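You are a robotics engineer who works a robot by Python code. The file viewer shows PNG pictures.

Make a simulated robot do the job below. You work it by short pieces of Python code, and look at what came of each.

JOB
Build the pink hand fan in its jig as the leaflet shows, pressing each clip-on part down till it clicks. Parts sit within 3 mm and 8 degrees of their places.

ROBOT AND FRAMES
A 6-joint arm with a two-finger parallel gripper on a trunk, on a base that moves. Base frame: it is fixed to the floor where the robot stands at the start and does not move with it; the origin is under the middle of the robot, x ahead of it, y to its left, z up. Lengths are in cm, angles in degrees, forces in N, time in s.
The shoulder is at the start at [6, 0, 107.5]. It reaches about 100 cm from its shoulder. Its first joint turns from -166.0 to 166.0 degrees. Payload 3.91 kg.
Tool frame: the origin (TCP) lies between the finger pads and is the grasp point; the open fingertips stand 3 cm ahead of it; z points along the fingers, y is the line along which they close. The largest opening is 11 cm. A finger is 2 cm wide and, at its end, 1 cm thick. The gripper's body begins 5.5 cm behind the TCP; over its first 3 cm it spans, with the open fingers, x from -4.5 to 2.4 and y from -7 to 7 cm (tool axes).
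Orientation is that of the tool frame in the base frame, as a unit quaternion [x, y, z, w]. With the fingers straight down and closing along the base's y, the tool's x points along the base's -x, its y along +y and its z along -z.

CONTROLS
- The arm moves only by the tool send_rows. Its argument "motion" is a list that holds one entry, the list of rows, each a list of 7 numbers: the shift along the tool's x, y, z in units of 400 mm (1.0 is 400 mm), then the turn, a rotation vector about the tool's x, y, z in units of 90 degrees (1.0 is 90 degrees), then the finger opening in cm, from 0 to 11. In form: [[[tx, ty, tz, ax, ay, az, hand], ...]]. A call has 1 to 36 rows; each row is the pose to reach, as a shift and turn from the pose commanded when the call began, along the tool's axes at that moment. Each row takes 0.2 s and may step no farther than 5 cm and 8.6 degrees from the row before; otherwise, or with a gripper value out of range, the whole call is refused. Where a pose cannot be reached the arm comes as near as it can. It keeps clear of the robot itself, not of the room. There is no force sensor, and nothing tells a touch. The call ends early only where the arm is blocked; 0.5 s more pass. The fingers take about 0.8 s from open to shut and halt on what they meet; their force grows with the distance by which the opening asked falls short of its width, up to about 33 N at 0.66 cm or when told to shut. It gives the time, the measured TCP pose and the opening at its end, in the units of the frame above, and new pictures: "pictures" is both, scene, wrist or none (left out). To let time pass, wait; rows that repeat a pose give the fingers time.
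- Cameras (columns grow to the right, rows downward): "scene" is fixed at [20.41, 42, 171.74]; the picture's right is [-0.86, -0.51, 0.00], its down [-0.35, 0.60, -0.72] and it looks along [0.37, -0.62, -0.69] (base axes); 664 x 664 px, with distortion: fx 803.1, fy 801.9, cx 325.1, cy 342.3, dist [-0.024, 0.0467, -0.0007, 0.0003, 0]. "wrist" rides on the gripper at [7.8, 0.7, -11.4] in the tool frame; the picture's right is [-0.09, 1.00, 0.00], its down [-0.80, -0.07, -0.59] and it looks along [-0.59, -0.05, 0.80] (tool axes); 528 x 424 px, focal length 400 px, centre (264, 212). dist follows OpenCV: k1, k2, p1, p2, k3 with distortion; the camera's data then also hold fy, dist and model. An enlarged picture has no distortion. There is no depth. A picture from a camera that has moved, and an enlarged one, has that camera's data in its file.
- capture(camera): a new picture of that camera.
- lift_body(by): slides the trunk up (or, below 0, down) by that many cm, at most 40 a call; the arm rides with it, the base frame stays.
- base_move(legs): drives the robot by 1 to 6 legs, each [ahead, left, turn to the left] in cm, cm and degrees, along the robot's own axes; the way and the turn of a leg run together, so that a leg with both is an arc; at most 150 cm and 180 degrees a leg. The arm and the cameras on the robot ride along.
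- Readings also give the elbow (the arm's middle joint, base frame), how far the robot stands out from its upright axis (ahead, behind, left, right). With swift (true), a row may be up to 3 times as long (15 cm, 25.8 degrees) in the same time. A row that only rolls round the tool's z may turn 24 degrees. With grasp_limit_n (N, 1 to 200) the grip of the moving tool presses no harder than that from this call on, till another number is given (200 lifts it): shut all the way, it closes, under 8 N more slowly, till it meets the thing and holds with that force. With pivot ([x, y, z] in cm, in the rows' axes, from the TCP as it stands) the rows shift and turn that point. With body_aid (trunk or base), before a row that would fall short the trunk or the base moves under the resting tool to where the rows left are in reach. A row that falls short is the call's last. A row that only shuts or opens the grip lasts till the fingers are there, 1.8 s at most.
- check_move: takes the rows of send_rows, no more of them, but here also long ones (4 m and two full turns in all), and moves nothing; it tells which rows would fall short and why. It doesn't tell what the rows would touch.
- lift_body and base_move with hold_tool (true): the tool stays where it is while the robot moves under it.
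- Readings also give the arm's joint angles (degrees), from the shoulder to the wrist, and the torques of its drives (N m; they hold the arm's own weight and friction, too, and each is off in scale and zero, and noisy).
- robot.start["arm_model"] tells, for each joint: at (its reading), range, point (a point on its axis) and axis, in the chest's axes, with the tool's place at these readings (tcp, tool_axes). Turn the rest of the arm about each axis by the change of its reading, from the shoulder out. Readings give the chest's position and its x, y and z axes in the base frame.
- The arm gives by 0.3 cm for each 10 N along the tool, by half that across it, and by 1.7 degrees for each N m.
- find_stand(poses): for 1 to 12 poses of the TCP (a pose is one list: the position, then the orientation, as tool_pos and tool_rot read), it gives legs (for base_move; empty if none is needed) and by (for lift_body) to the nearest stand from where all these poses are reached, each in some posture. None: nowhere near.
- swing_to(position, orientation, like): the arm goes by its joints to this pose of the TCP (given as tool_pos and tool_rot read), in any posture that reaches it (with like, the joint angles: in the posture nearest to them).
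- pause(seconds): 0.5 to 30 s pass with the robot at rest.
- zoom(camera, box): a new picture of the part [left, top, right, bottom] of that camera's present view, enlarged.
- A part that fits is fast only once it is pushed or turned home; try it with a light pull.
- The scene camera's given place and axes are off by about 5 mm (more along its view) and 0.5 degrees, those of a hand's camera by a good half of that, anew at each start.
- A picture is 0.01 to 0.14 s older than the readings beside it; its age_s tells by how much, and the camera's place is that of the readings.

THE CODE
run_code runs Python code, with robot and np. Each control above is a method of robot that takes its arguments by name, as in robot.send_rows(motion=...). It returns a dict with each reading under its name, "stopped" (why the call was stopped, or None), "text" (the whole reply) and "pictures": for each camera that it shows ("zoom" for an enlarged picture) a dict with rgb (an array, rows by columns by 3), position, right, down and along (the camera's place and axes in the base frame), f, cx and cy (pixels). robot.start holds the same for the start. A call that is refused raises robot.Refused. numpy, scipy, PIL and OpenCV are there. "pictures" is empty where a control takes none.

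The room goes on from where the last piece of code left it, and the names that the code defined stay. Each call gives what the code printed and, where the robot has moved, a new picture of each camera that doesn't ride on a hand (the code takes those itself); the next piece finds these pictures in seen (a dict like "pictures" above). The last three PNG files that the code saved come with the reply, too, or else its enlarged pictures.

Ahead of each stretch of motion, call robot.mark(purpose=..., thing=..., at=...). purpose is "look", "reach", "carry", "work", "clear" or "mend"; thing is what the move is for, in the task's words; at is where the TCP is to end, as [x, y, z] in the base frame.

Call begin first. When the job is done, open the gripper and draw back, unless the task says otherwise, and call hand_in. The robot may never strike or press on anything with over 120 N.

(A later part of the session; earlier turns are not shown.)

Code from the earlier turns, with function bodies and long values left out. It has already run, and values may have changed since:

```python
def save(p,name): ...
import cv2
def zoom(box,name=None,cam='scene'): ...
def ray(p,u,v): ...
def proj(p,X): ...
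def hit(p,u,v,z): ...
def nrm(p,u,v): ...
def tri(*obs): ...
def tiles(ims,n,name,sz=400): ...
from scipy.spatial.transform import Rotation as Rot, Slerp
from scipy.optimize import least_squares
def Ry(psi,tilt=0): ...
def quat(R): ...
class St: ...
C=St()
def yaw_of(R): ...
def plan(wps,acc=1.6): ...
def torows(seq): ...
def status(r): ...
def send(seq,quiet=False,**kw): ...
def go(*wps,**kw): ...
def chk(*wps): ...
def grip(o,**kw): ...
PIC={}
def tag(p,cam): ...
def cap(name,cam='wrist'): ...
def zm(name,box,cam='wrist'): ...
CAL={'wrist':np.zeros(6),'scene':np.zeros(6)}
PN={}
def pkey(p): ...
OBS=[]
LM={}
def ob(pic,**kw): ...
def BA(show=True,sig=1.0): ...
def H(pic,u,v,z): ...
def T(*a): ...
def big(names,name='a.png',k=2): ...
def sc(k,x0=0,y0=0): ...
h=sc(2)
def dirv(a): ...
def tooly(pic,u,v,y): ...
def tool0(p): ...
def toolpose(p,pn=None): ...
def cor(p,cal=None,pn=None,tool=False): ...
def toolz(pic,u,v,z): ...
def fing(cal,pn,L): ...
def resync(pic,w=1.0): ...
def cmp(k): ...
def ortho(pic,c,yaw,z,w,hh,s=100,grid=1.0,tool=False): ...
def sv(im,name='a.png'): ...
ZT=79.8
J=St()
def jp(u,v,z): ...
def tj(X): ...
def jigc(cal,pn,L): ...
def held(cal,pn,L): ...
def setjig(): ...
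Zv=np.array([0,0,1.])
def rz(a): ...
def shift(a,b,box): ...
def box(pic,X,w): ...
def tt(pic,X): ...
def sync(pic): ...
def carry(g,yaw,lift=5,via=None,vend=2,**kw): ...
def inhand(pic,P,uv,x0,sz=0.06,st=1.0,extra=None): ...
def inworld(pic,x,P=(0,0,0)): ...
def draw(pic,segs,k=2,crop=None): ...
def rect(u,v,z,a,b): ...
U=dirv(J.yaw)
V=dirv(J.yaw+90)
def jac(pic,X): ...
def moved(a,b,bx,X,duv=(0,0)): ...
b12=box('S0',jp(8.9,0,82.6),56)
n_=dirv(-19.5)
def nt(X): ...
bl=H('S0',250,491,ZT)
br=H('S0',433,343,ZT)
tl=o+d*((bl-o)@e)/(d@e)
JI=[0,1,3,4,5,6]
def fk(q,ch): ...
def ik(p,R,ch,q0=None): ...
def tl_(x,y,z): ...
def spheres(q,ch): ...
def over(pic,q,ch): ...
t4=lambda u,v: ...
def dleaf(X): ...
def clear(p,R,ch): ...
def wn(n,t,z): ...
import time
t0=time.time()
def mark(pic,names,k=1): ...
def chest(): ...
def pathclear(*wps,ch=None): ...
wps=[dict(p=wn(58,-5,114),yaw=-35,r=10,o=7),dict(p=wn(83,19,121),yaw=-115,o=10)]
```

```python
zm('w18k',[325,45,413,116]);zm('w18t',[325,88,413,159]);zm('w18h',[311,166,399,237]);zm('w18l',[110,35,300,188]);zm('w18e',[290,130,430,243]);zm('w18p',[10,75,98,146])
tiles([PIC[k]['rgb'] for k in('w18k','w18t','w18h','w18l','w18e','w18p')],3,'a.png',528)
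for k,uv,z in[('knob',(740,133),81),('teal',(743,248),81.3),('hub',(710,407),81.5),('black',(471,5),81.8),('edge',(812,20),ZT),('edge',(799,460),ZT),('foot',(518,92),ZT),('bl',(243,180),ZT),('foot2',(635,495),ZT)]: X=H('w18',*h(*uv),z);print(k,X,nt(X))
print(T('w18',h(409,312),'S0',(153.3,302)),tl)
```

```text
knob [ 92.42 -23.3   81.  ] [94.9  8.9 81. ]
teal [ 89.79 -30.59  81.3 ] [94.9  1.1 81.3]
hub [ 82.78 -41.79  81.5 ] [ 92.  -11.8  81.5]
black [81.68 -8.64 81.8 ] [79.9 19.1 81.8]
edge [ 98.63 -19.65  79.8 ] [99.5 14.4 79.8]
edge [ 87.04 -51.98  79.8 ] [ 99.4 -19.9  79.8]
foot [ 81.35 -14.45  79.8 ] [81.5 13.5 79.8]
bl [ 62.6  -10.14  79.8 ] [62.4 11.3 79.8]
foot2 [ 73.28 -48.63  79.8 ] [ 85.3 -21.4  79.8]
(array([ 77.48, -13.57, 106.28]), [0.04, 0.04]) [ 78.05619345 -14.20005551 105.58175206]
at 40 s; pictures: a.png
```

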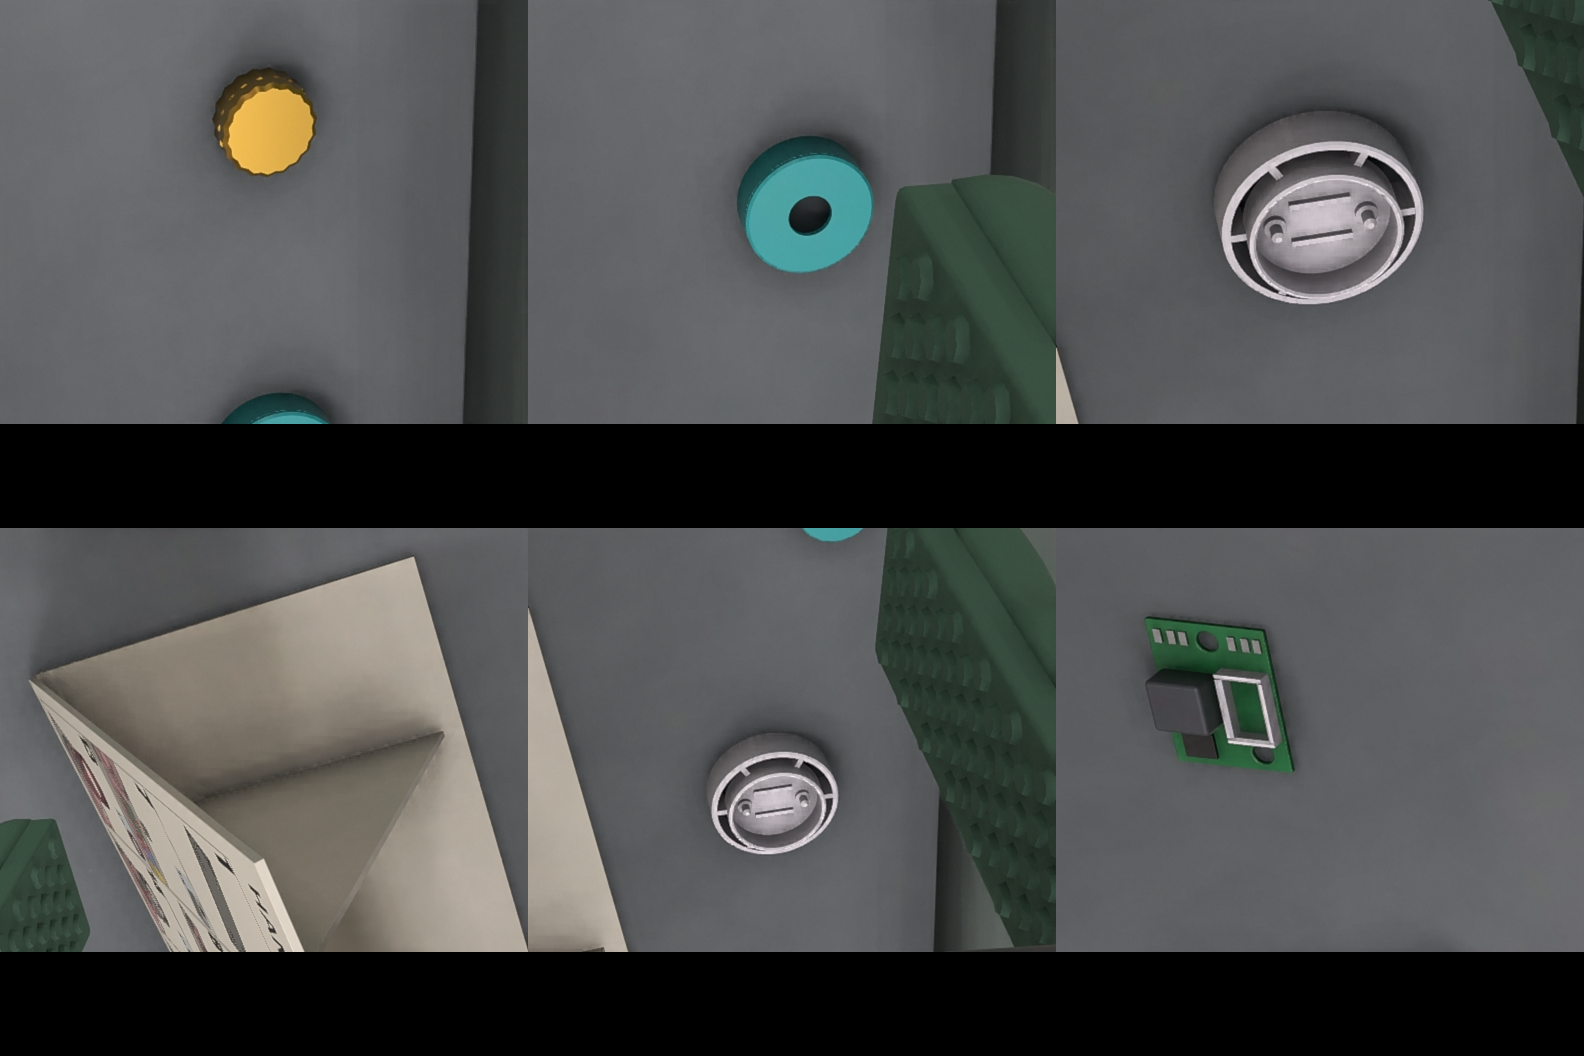

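```python
tl=np.array([77.55,-13.6,106.3]);LA=(tl-bl)/np.linalg.norm(tl-bl);LH=np.linalg.norm(tl-bl);bl=np.array([62.75,-10.3,79.8]);LB=(br-bl)/np.linalg.norm(br-bl)
bc=np.array([81.78,-8.67,81.85])
for ti in(0,5,8,12):
    R=Ry(-155.7,ti);p=bc-0.75*Zv-3*R[:,2];print(ti,np.round(R[:,2],2),clear(p,R,chest()),'|',clear(p+3*Zv,R,chest()))
big(['z_black'],'a.png',1)
```

```text
0 [ 0.  0. -1.] err 0.0 j3 60 j5 54 j6 157 leaflet 2.2 (link 4) wall 11.3 | err 0.0 j3 61 j5 57 j6 157 leaflet 2.2 (link 4) wall 11.3
5 [-0.08 -0.04 -1.  ] err 0.0 j3 56 j5 61 j6 159 leaflet 4.2 (link 4) wall 10.4 | err 0.0 j3 57 j5 63 j6 159 leaflet 4.0 (link 4) wall 10.4
8 [-0.13 -0.06 -0.99] err 0.0 j3 54 j5 65 j6 160 leaflet 5.5 (link 4) wall 9.9 | err 0.0 j3 54 j5 67 j6 160 leaflet 5.0 (link 4) wall 9.9
12 [-0.19 -0.09 -0.98] err 0.0 j3 50 j5 70 j6 161 leaflet 7.1 (link 4) wall 9.2 | err 0.0 j3 50 j5 73 j6 160 leaflet 6.4 (link 4) wall 9.2
at 40 s; pictures: a.png
```

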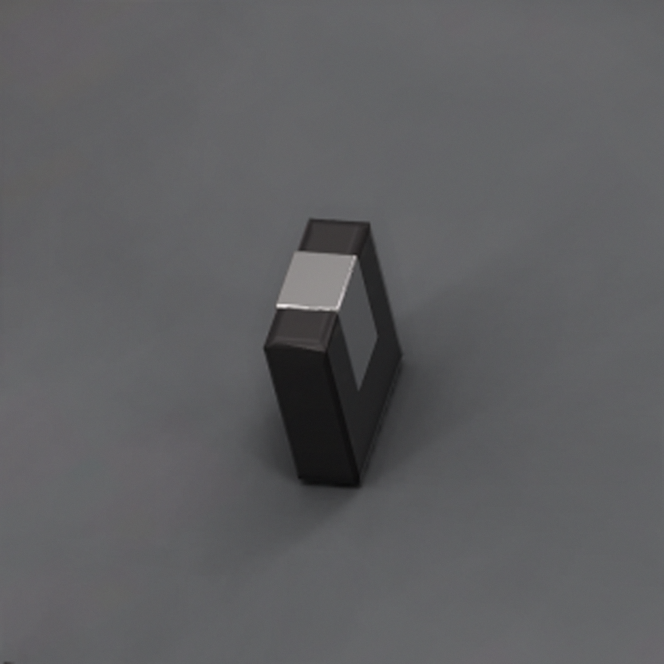

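```python
xo=dirv(24.3)
wps=[dict(p=[*(bc+5*xo)[:2],106],yaw=-155.7,o=4.5,r=5),dict(p=[*(bc+4*xo)[:2],93],o=3.0,r=4),dict(p=[*(bc+0.8*xo)[:2],87.3],v=2.5)]
pathclear(*wps)
robot.mark(purpose='reach',thing='black contact',at=[bc[0],bc[1],84.1])
r=go(*wps);cap('w19');zm('w19a',box('w19',bc-Zv,110));zm('s19',[40,250,260,470],'scene');big(['w19','s19'],'a.png',1);big(['w19a'],'b.png')
```

```text
rows 13 leaflet (np.float64(3.0), 'row', 12, 'link', np.float64(4.0)) wall 7.9 ikerr 0.00 qmin [-18.  50.  29.  -0.  58. 117.] qmax [-15.  63.  59.  -0. 101. 159.]
t 43.6 pos [82.51, -8.32, 87.18] err [ 0.    0.02 -0.12] yaw -155.51 roterr [-0.2  -0.16  0.19] open 3.05 stop None 
  j [-16.4, 63.2, 0.0, 59.0, -0.3, 57.5, 157.3] tq [0.9, -19.66, 0.01, -4.58, -0.77, 0.04, 0.09] trunk [12.68, -1.96, 107.56]
at 44 s; pictures: scene, a.png, b.png
```

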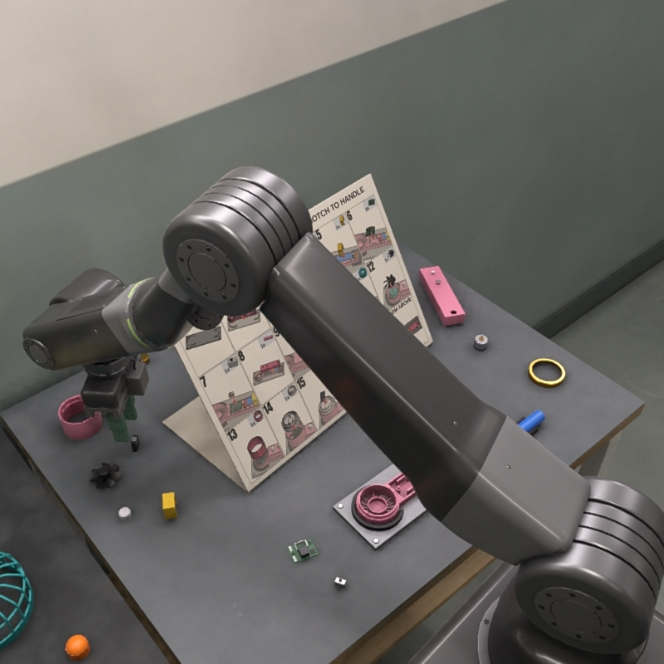

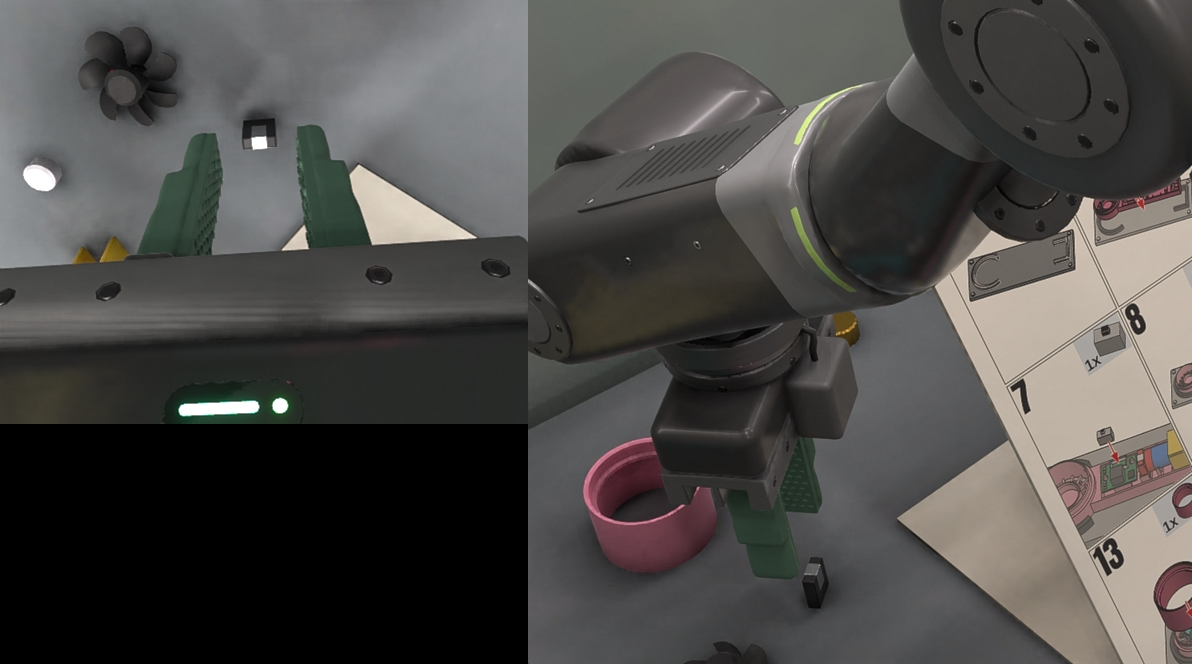

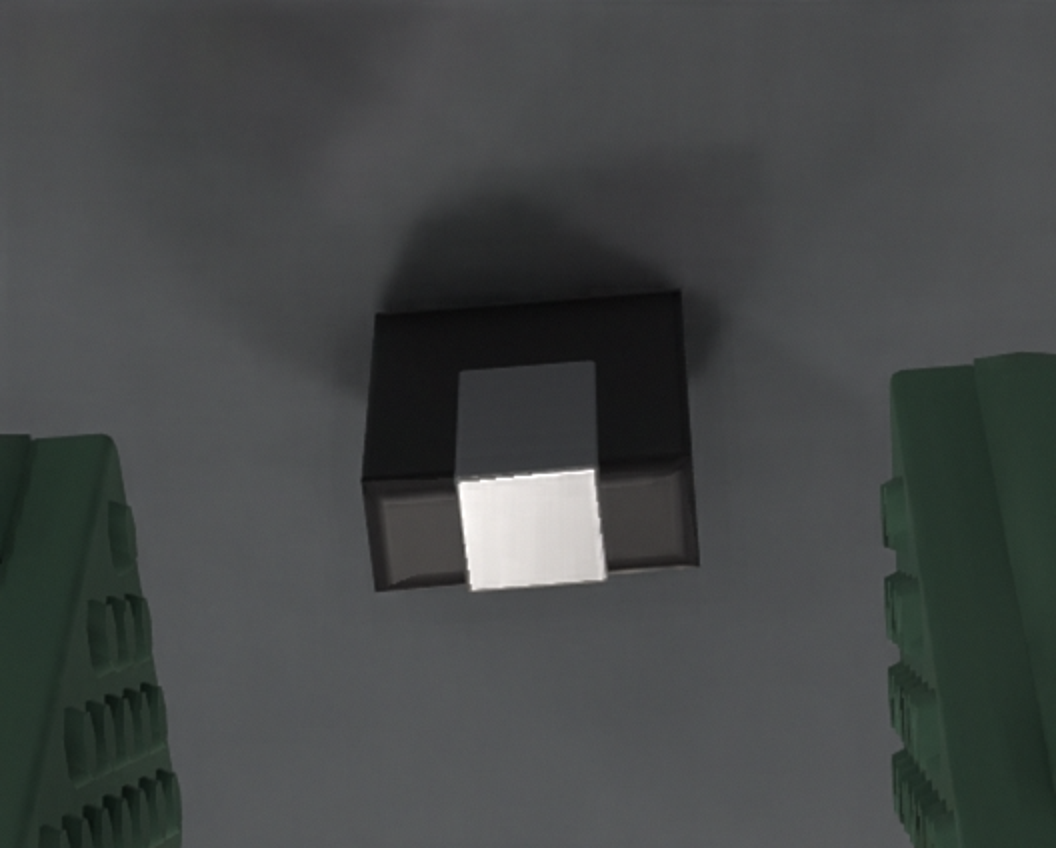

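```python
zm('w19i',[70,20,190,116]);zm('w19b',[0,140,88,211])
mw=[h(458,481),h(595,468),h(606,580),h(471,591)];ms=[(277,307),(298,251),(357,256),(338,311)]
M=[T('w19a',a,'z_black',b) for a,b in zip(mw,ms)];print(M);print([tt('w19',m[0]) for m in M])
print([tt('w19',H('w19a',*h(*uv),ZT)) for uv in[(376,315),(681,290)]],[tt('w19',H('w19a',*h(*uv),ZT+2.0)) for uv in[(362,481),(691,456),(700,565),(375,591)]])
```

```text
[(array([81.91, -8.22, 81.95]), [0.01, 0.01]), (array([82.18, -8.83, 81.96]), [0.01, 0.01]), (array([81.65, -9.07, 81.96]), [0.0, 0.0]), (array([81.38, -8.47, 81.95]), [0.01, 0.01])]
[array([-0.506, -0.377,  5.283]), array([-0.513,  0.29 ,  5.276]), array([-1.094,  0.289,  5.276]), array([-1.092, -0.369,  5.283])]
[array([-0.579, -0.859,  7.431]), array([-0.583,  0.743,  7.439])] [array([-0.55 , -0.837,  5.431]), array([-0.554,  0.743,  5.439]), array([-1.14 ,  0.751,  5.438]), array([-1.141, -0.842,  5.43 ])]
at 44 s; pictures: 180_zoom.png, 181_zoom.png
```

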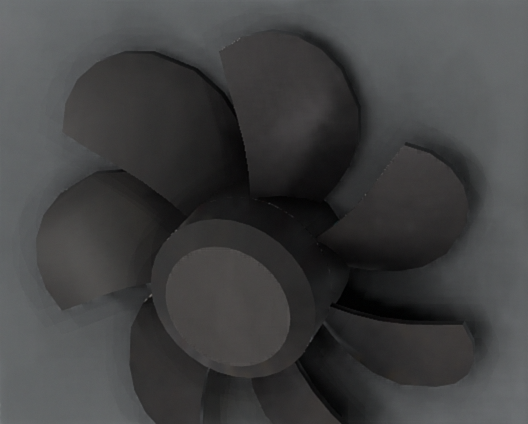

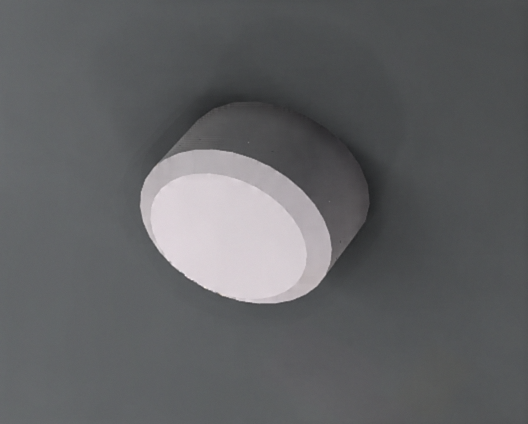

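```python
def rel(pic,x,y,z):
    """commanded position that puts the TCP at tool offset (x,y) of that picture's pose and at true height z"""
    tp,tR=toolpose(pic);g=tp+tR@np.array([x,y,0.]);g[2]=z;return g
dy=sync('w19');g=rel('w19',-0.81+0.2,-0.045,84.15)
robot.mark(purpose='reach',thing='black contact',at=list(g))
go(dict(p=g,o=2.6,v=1.5),quiet=True);r=grip(1.2)
cap('w20');zm('w20a',box('w20',bc,110));big(['w20a'],'b.png')
gb=jp(7.98-0.2,0.05,86.75)
wps=[dict(p=C.p+3*xo+5*Zv,r=3),dict(p=wn(70,25,92),yaw=-150,r=5),dict(p=wn(53,15,92),yaw=-135,r=8),dict(p=gb+3.5*Zv,yaw=J.yaw,r=3),dict(p=gb,v=2)]
pathclear(*wps)
```

```text
t 45.7 pos [81.94, -8.64, 84.16] err [ 0.   -0.1   0.01] yaw -155.63 roterr [-0.18 -0.27  0.07] open 1.52 stop None 
  j [-16.2, 65.4, 0.0, 60.5, -0.2, 53.6, 157.0] tq [0.54, -19.62, 0.59, -4.58, -0.55, 0.02, 0.03] trunk [12.67, -1.97, 107.56]
rows 19 leaflet (np.float64(2.8), 'row', 0, 'link', np.float64(4.0)) wall 10.0 ikerr 0.00 qmin [-25.  34.  57.  -0.  21.  72.] qmax [ 24.  65. 119.  -0.  60. 160.]
at 46 s; pictures: scene, b.png
```

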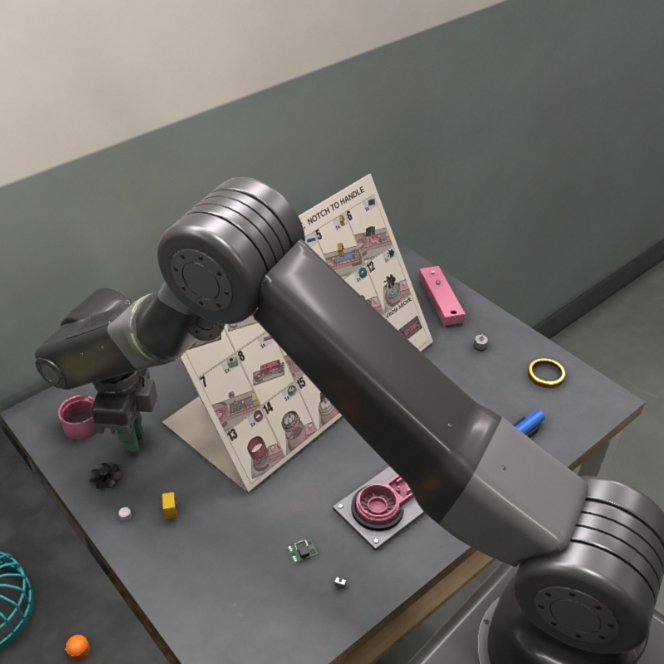

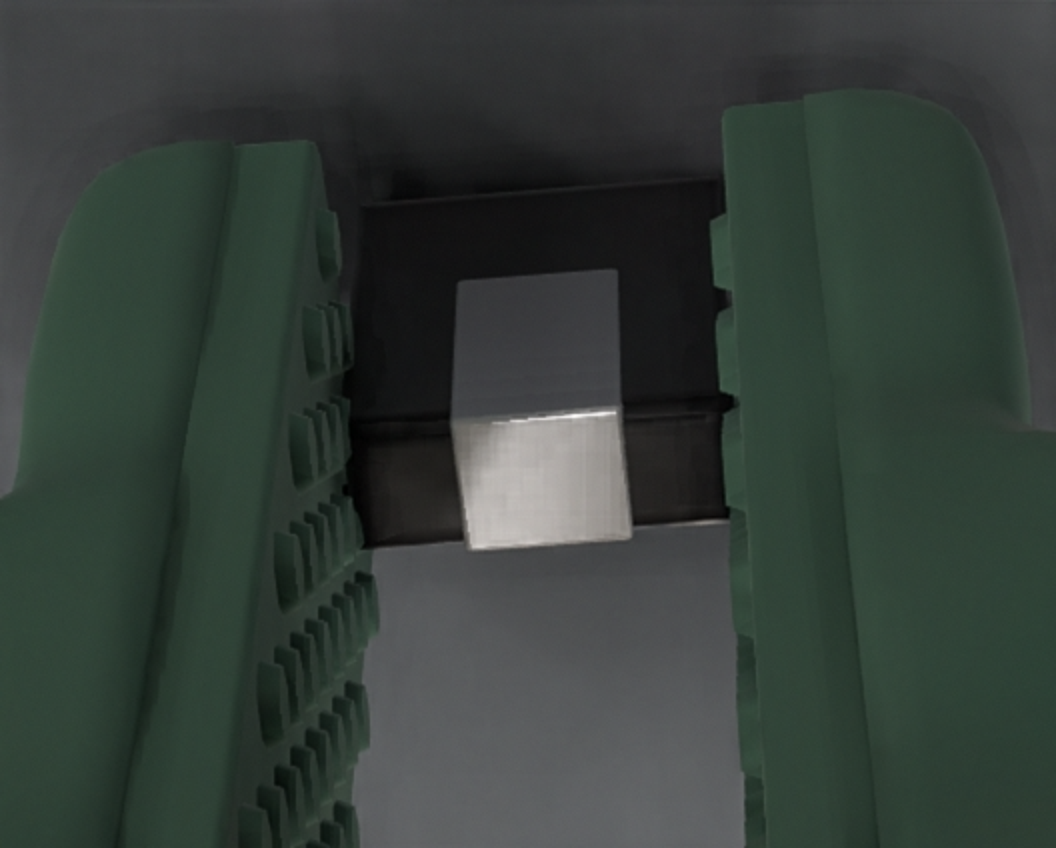

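```python
gb=jp(7.98-0.2-0.3,0.05,86.8)
wps=[dict(p=C.p+3*xo+5*Zv,r=3),dict(p=wn(70,25,92),yaw=-150,r=5),dict(p=wn(53,15,92),yaw=-135,r=8),dict(p=gb+3.5*Zv,yaw=J.yaw,r=3),dict(p=gb,v=2)]
robot.mark(purpose='carry',thing='black contact',at=list(jp(7.78,.05,85.1)))
r=go(*wps)
cap('w21');bw=box('w21',jp(7.0,0,82.6),150);zm('w21a',bw);zm('s21',b12,'scene');big(['w21a'],'a.png');big(['s21'],'b.png',1)
```

```text
t 50.5 pos [40.93, -29.59, 86.92] err [-0.02 -0.02  0.12] yaw -110.20 roterr [ 0.09  0.07 -0.06] open 1.51 stop None 
  j [23.0, 42.3, 0.0, 116.1, 0.1, 21.6, 72.3] tq [0.21, -12.09, -0.18, -1.4, -0.25, 0.04, -0.07] trunk [12.56, -2.29, 107.61]
at 51 s; pictures: scene, a.png, b.png
```

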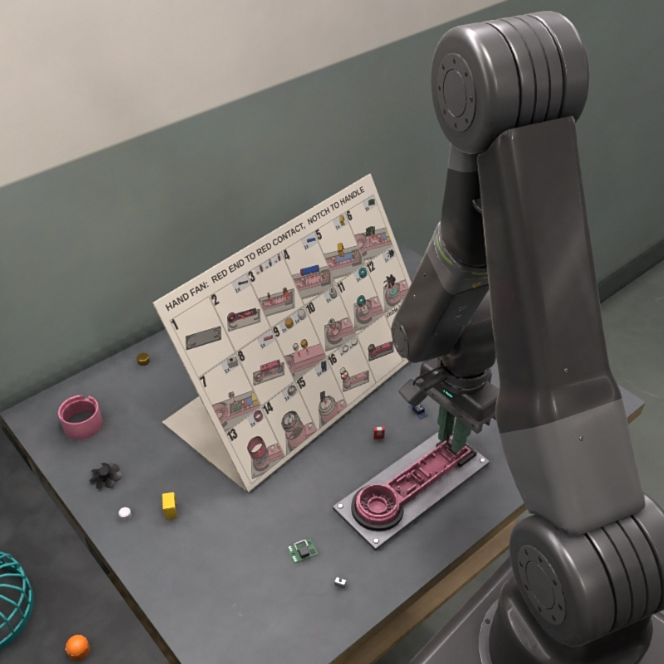

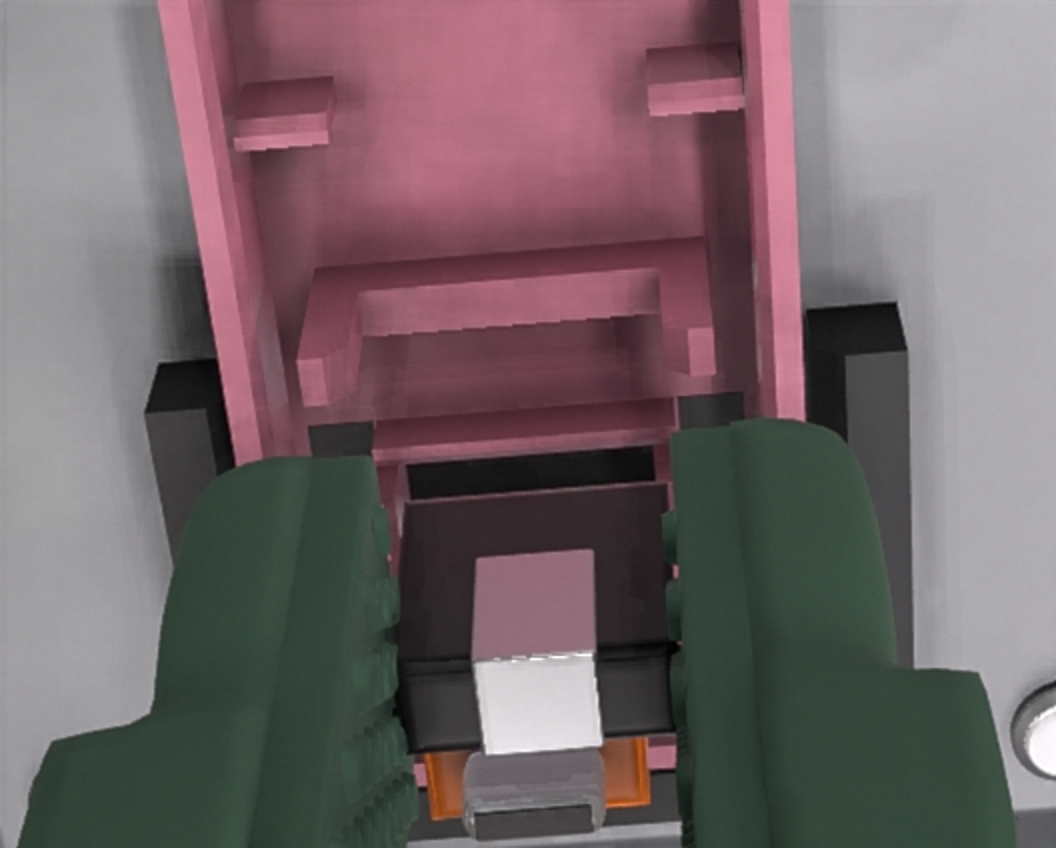

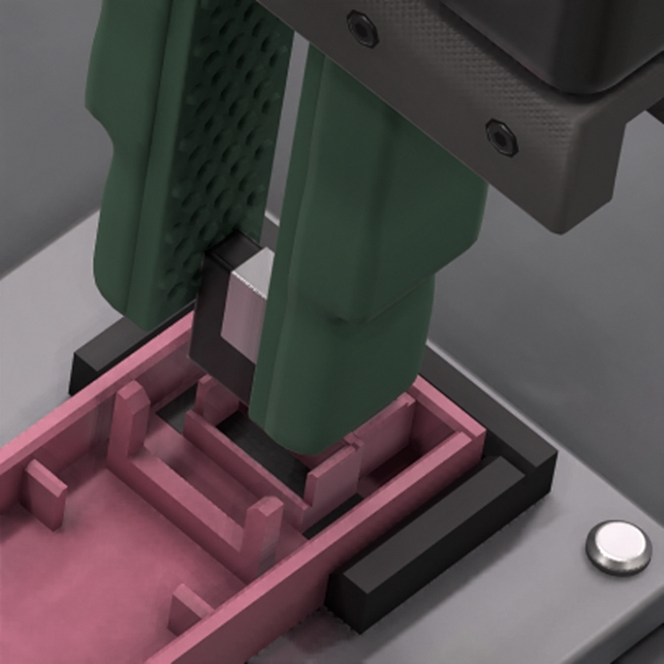

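```python
ob('w16a',Ju1L=(176,378),Ju1R=(368,366),JaL=(69,318),JaR=(463,288),Jo1=(223,221),Jo2=(291,217),Jo3=(293,237),Jo4=(224,242),JeL=(93,106),JeR=(409,82))
ob('s16',Ju1L=(131,386),Ju1R=(267,500),JaL=(73,356),JaR=(361,595),Jo1=(333,257),Jo2=(374,290),Jo3=(363,297),Jo4=(321,265))
ob('w21a',Ju1R=h(313,382),Ju1L=h(701,351),JaR=h(146,412),JaL=h(907,351),Jo3=h(474,814),Jo4=h(591,805),Jo1=h(593,831),Jo2=h(476,840))
OBS[:]=[o for o in OBS if o[1] not in('JbL','JpL','JpR')]
BA(False);setjig();print({n:tj(LM[n]).tolist() for n in LM if n[0]=='J'})
def solve(stop,W=(),Pw=(),Ps=(),x0=(0,0,4.3),sz=.12,st=1.0,syaw=3,Gs=()):
    """W: (pic,landmark or point,uv); Pw/Ps: (pic,part point,uv) in wrist/scene; Gs: (pic,tool point,uv)"""
    k=pkey(PIC[stop])
    def f(y):
        pn={k:y[:6]};x=y[6:];R=Rot.from_rotvec(np.radians(x[3:])).as_matrix();tp,tR=toolpose(stop,pn);r=[]
        for pic,X,uv in W: r.append((proj(cor(pic,pn=pn),LM[X] if isinstance(X,str) else X)[0]-uv)/1.5)
        for pic,P,uv in Pw: r.append((proj(cor(pic,tool=True),R@np.array(P,float)+x[:3])[0]-uv)/1.0)
        for pic,P,uv in Ps: r.append((proj(cor(pic),tR@(R@np.array(P,float)+x[:3])+tp)[0]-uv)/2.0)
        for pic,P,uv in Gs: r.append((proj(cor(pic),tR@np.array(P,float)+tp)[0]-uv)/2.0)
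        return np.concatenate(r+[y[:3]/.08,y[3:6]/.13,(x[:2]-x0[:2])/1.,[(x[2]-x0[2])/sz],x[3:5]/st,[x[5]/syaw]])
    s=least_squares(f,np.r_[np.zeros(6),x0,0,0,0],loss='soft_l1',f_scale=2);PN[k]=s.x[:6];x=s.x[6:]
    print('pose corr',np.round(s.x[:6],2),'in hand',np.round(x,2),'\nres',np.round(s.fun[:-12],1).tolist())
    tp,tR=toolpose(stop);Rp=tR@Rot.from_rotvec(np.radians(x[3:])).as_matrix();print('tool',tj(tp),'part',tj(inworld(stop,x)),'part yaw-jig %.2f'%((yaw_of(Rp)-J.yaw+90)%180-90),'up axis (u,v) deg',np.round(np.degrees([-Rp[:,2]@U,-Rp[:,2]@V]),1));return x
def allw(pic): return [(pic,o[1],o[2]) for o in OBS if o[0]==pic and o[1] in LM]
x=solve('w21',allw('w21a'),[('w21a',P,h(*uv)) for P,uv in[((.3,-.335,-2.05),(473,659)),((.3,.335,-2.05),(596,651)),((-.3,.335,-2.05),(602,745)),((-.3,-.335,-2.05),(484,754)),((.3,-.335,-.85),(477,559)),((.3,.335,-.85),(594,549)),((.3,-.8,0),(405,503)),((.3,.8,0),(667,482))]],[('s21',P,uv) for P,uv in[((.3,.8,0),(187,357)),((.3,.335,-2.05),(231,270)),((.3,.335,-.85),(221,335)),((.3,.8,-2.0),(203,251))]],x0=(-.2,0,4.25))
sv(np.hstack([ortho('s16',jp(8.3,0,0),J.yaw,81.77,2.6,2.6,250,.2),ortho('w16a',jp(8.3,0,0),J.yaw,81.77,2.6,2.6,250,.2)]))
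```

```text
jig [ 43.45 -22.57  80.77] -110.09 20.729784688590687
{'Jc1': [-3.46, 1.59, 81.86], 'Jc2': [-3.48, -1.63, 81.84], 'Jrb1': [0.27, 0.96, 81.88], 'Jrb2': [0.25, -0.98, 81.84], 'Jsp1': [-2.93, -0.01, 82.44], 'Jsp2': [-0.34, 0.68, 82.44], 'Ju2L': [2.16, 1.15, 82.43], 'Ju2R': [2.17, -1.19, 82.4], 'JaR': [7.02, -2.4, 81.44], 'JbL': [10.34, 2.55, 81.16], 'JeL': [9.71, 1.78, 81.83], 'JeR': [9.71, -1.82, 81.89], 'JpL': [9.32, 0.92, 81.7], 'JpR': [9.35, -0.89, 81.8], 'JaL': [7.05, 2.47, 81.42], 'Jo1': [8.96, 0.3, 83.77], 'Jo2': [8.95, -0.42, 83.79], 'Jo3': [8.74, -0.42, 83.83], 'Jo4': [8.75, 0.31, 83.81], 'Ju1L': [6.56, 1.16, 82.35], 'Ju1R': [6.53, -1.17, 82.38]}
pose corr [ 0.12  0.04 -0.02  0.04 -0.08 -0.04] in hand [-0.25 -0.01  4.2   0.41 -0.58  0.45] 
res [0.5, 0.2, 0.0, 0.4, 0.1, -0.8, 0.2, -0.6, -0.7, -0.2, 0.2, -0.5, 0.2, -0.3, -0.2, -0.2, 0.0, 0.3, -0.5, -0.1, 0.5, 0.3, -0.2, -0.0, 0.4, 0.3, -0.7, 1.1, -0.1, -0.8, 0.4, -0.0, -0.2, 0.4, -0.5, 0.7, -0.2, 0.4, -0.7, 0.1]
tool [ 7.3   0.11 86.84] part [ 7.54  0.1  82.64] part yaw-jig -0.62 up axis (u,v) deg [-0.4  0.4]
at 51 s; pictures: a.png
```

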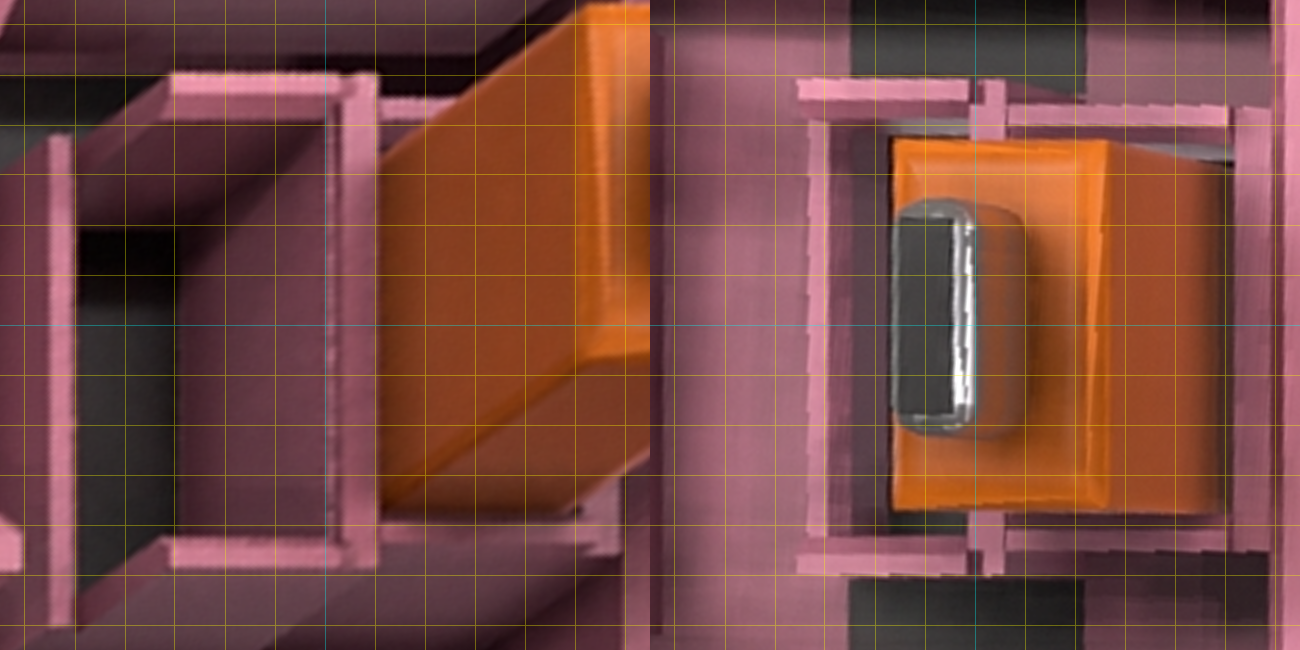

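```python
U=dirv(J.yaw);V=dirv(J.yaw+90)
p0=C.p+0.42*U-0.135*V
robot.mark(purpose='work',thing='black contact',at=list(p0-1.72*Zv))
r=go(dict(p=p0-0.35*Zv,R=rz(0.55)@C.R,v=.5,r=.15),dict(p=p0-1.35*Zv,v=.35))
zm('s22',b12,'scene');zm('w22a',bw);big(['w22a','s22'],'a.png',1)
print(moved('s21','s22',(475,110,530,165),jp(5,-5,92),(.42,-.135)),'in hand',shift('w21a','w22a',(225,300,310,380)))
```

```text
t 51.8 pos [40.72, -30.06, 85.44] err [ 0.04 -0.14 -0.01] yaw -109.63 roterr [ 0.07 -0.09 -0.04] open 1.51 stop None 
  j [23.9, 44.6, 0.0, 115.7, 0.2, 19.7, 70.8] tq [0.11, -12.55, -0.14, -0.37, -0.28, -0.03, 0.05] trunk [12.57, -2.31, 107.61]
dz -1.17 side -0.03 q 0.98 in hand [ 0.08 -0.11  0.98]
at 52 s; pictures: scene, a.png
```

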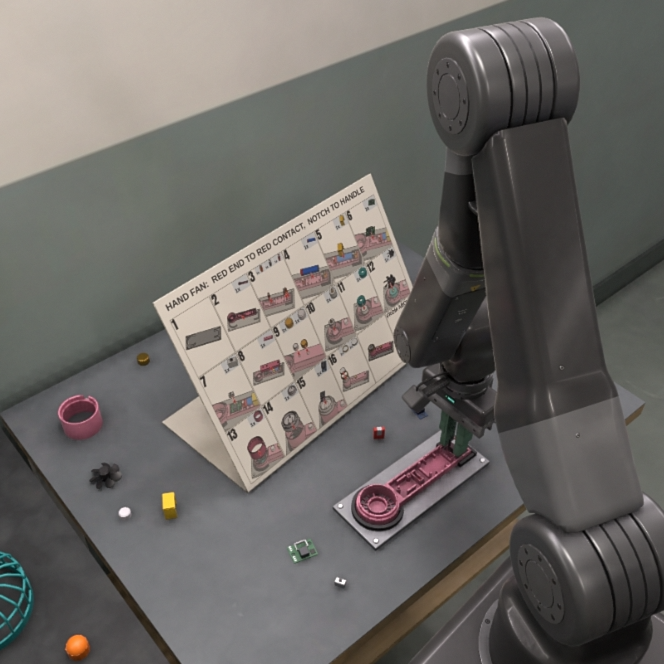

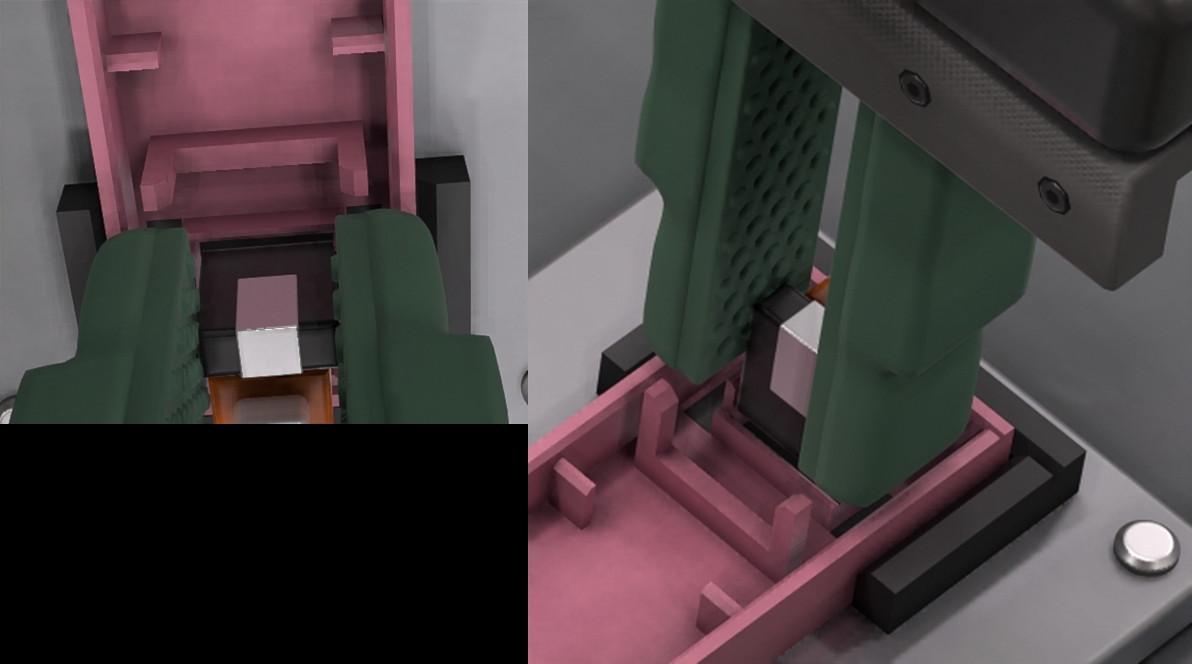

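```python
r=go(dict(p=p0-1.75*Zv,v=.35,r=0),dict(p=p0-2.45*Zv,o=0.8,v=.35))
zm('s23',b12,'scene');zm('w23a',bw)
pb=(238,295,298,420);shb=(230,490,300,570)
print('press',moved('s22','s23',(240,290,285,410),jp(7.7,.3,83)),'in hand',shift('w21a','w23a',(225,300,310,380)))
r=go(dict(p=p0-1.45*Zv,v=.4))
zm('s24',b12,'scene');zm('w24a',bw)
print('pull: shell',moved('s23','s24',(105,375,155,460),jp(6.5,1,82)),'part',moved('s23','s24',(235,310,280,410),jp(7.7,0,82.7)),'in hand',shift('w21a','w24a',(225,300,310,380)))
tiles([PIC[k]['rgb'] for k in('w23a','s23','w24a','s24')],4,'a.png',450)
```

```text
t 52.8 pos [40.82, -30.16, 85.13] err [ 0.14 -0.24  0.78] yaw -109.63 roterr [-0.09 -0.07 -0.04] open 1.49 stop None 
  j [23.8, 45.4, 0.0, 115.6, -0.3, 18.7, 71.3] tq [0.1, -6.92, 0.78, 1.61, 0.4, 0.23, -0.07] trunk [12.37, -2.08, 107.61]
press dz -0.33 side 0.02 q 0.99 in hand [ -1.12 -11.86   0.89]
t 53.7 pos [40.71, -29.98, 85.5] err [ 0.03 -0.06  0.15] yaw -109.63 roterr [-0.09 -0.07 -0.04] open 1.49 stop None 
  j [23.8, 44.6, 0.0, 115.9, -0.1, 19.3, 71.1] tq [-0.07, -11.96, -0.24, -0.18, -0.38, -0.15, 0.0] trunk [12.42, -2.12, 107.56]
pull: shell dz -0.01 side -0.01 q 0.96 part dz 0.23 side -0.02 q 0.99 in hand [-0.05  0.14  0.97]
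at 54 s; pictures: scene, a.png
```

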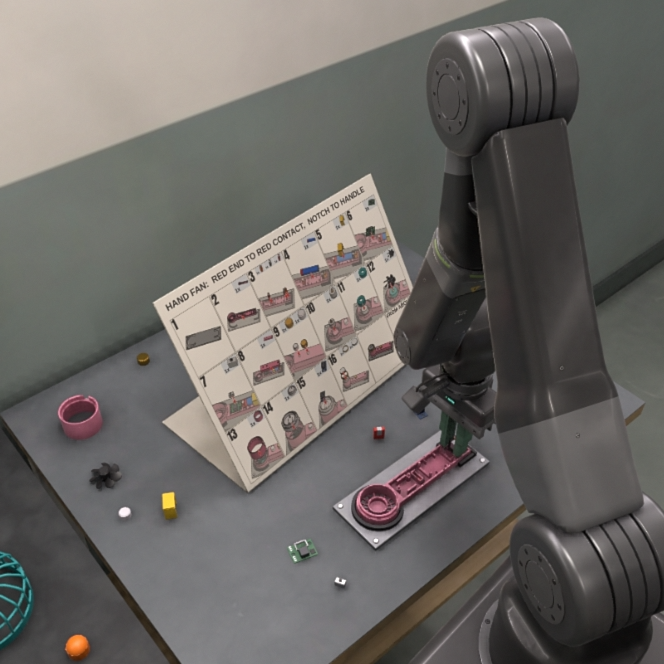

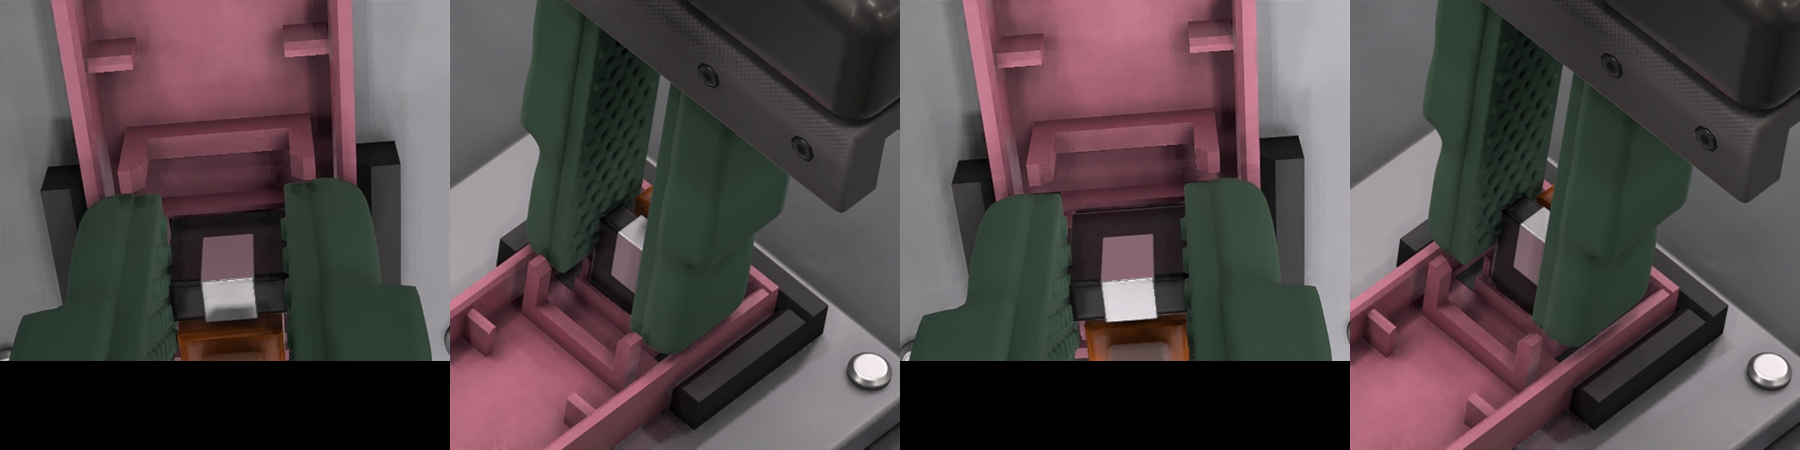

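```python
big(['w23a'],'a.png',2);big(['s23'],'b.png',2)
zm('w24z',box('w21',jp(6.9,0,82.4),88));big(['w24z'],'c.png',1)
```

```text
at 54 s; pictures: a.png, b.png, c.png
```

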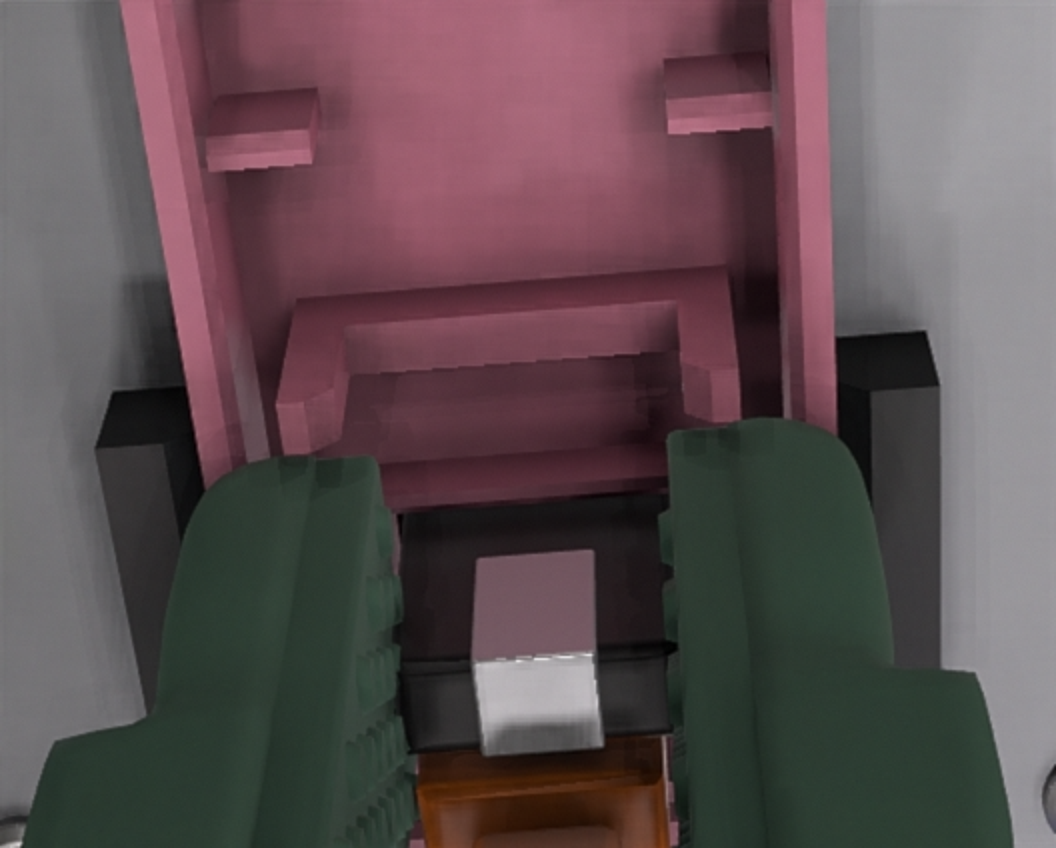

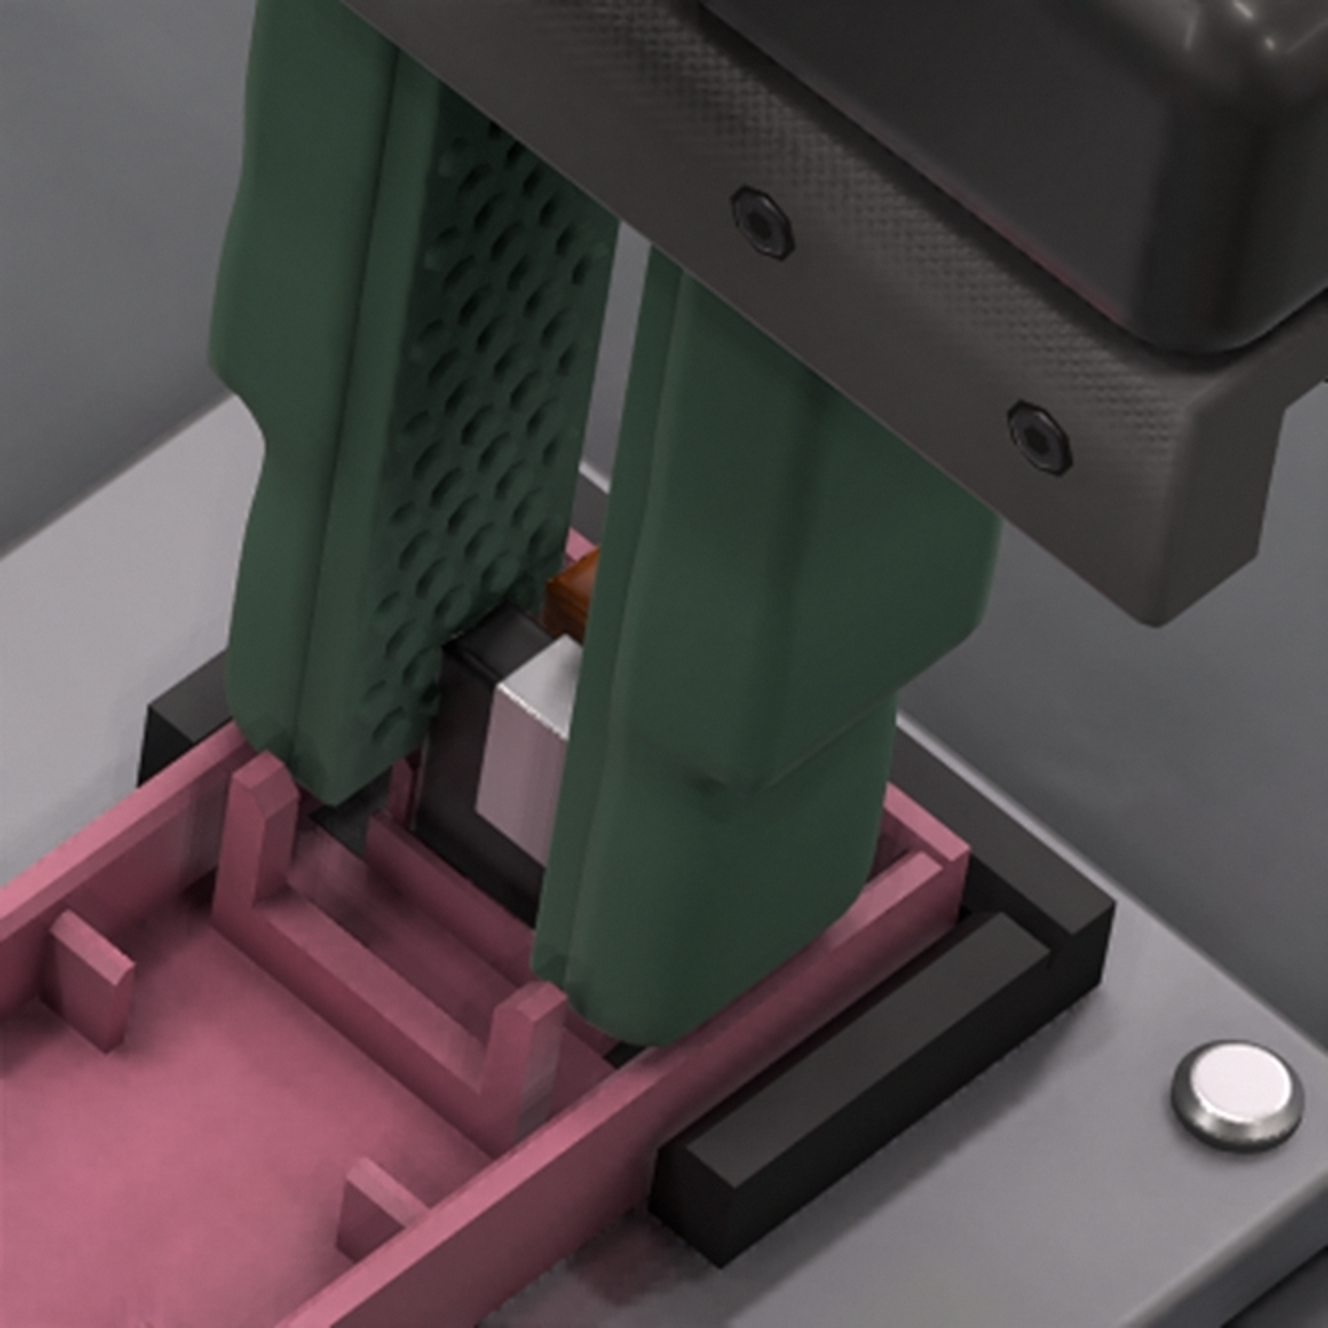

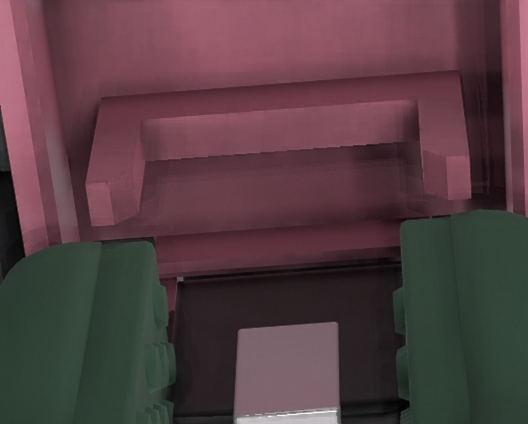

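```python
Pw=[('w23a',P,h(*uv)) for P,uv in[((.3,-.335,-2.05),(473,659)),((.3,.335,-2.05),(596,651)),((-.3,.335,-2.05),(603,746)),((-.3,-.335,-2.05),(484,755)),((.3,-.335,-.85),(477,559)),((.3,.335,-.85),(594,549))]]
Ps=[('s23',P,h(*uv)) for P,uv in[((.3,.335,-2.05),(498,684)),((.3,.335,-.85),(477,809)),((-.3,.335,-2.05),(567,634))]]
W=[('w23a',n,h(*uv)) for n,uv in[('Ju1R',(292,429)),('Ju1L',(724,393)),('JaR',(96,448)),('JaL',(940,386))]]
x23=solve('w23a',W,Pw,Ps,x0=x[:3],sz=.03,Gs=[('s23',(.92,.79,3),h(332,806))])
print('orange corner',tj(T('w23a',h(664,780),'s23',h(549,585))[0]),T('w23a',h(664,780),'s23',h(549,585))[1])
print('orange top from s16/w16a',tj(T('w16a',(196,246),'s16',(276,295))[0]),tj(T('w16a',(324,237),'s16',(353,361))[0]))
print('metal',tj(T('w23a',h(596,651),'s23',h(498,684))[0]))
print('tip',tj(T('w23a',h(668,434),'s23',h(332,806))[0]),'post far edge',tj(T('w23a',h(740,419),'s23',h(264,751))[0]),tj(T('w23a',h(714,422),'s23',h(282,763))[0]))
for n,uv in[('post+',(264,751)),]: pass
print(shift('s12','s21',(20,450,80,530)),shift('s16','s21',(20,450,80,530)),shift('s12','s23',(20,450,80,530)))
```

```text
pose corr [-0.02  0.18  0.08 -0.03 -0.07 -0.04] in hand [-0.22  0.    4.18  0.28 -0.08  0.57] 
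res [-1.4, -2.4, -2.0, -0.4, 2.0, -0.6, 1.1, 0.4, 0.1, 0.6, -0.3, 0.4, 0.1, 0.1, -0.1, -0.3, 0.7, -0.2, -0.3, 0.7, -0.7, 0.8, -0.4, 1.0, -0.7, 0.9, -0.2, -0.1]
tool [7.810e+00 5.000e-02 8.512e+01] part [8.040e+00 7.000e-02 8.094e+01] part yaw-jig -0.13 up axis (u,v) deg [-0.2  0.1]
orange corner [ 8.55  0.73 83.03] [0.01, 0.01]
orange top from s16/w16a [ 8.46  0.67 83.1 ] [ 8.43 -0.72 83.12]
metal [ 7.74  0.4  83.  ]
tip [ 6.93  0.87 82.05] post far edge [ 6.71  1.27 82.39] [ 6.71  1.12 82.4 ]
[-0.12  0.46  0.97] [-0.08  0.05  0.98] [-0.1  -3.79  0.96]
at 54 s; pictures: none, as the robot has not moved
```

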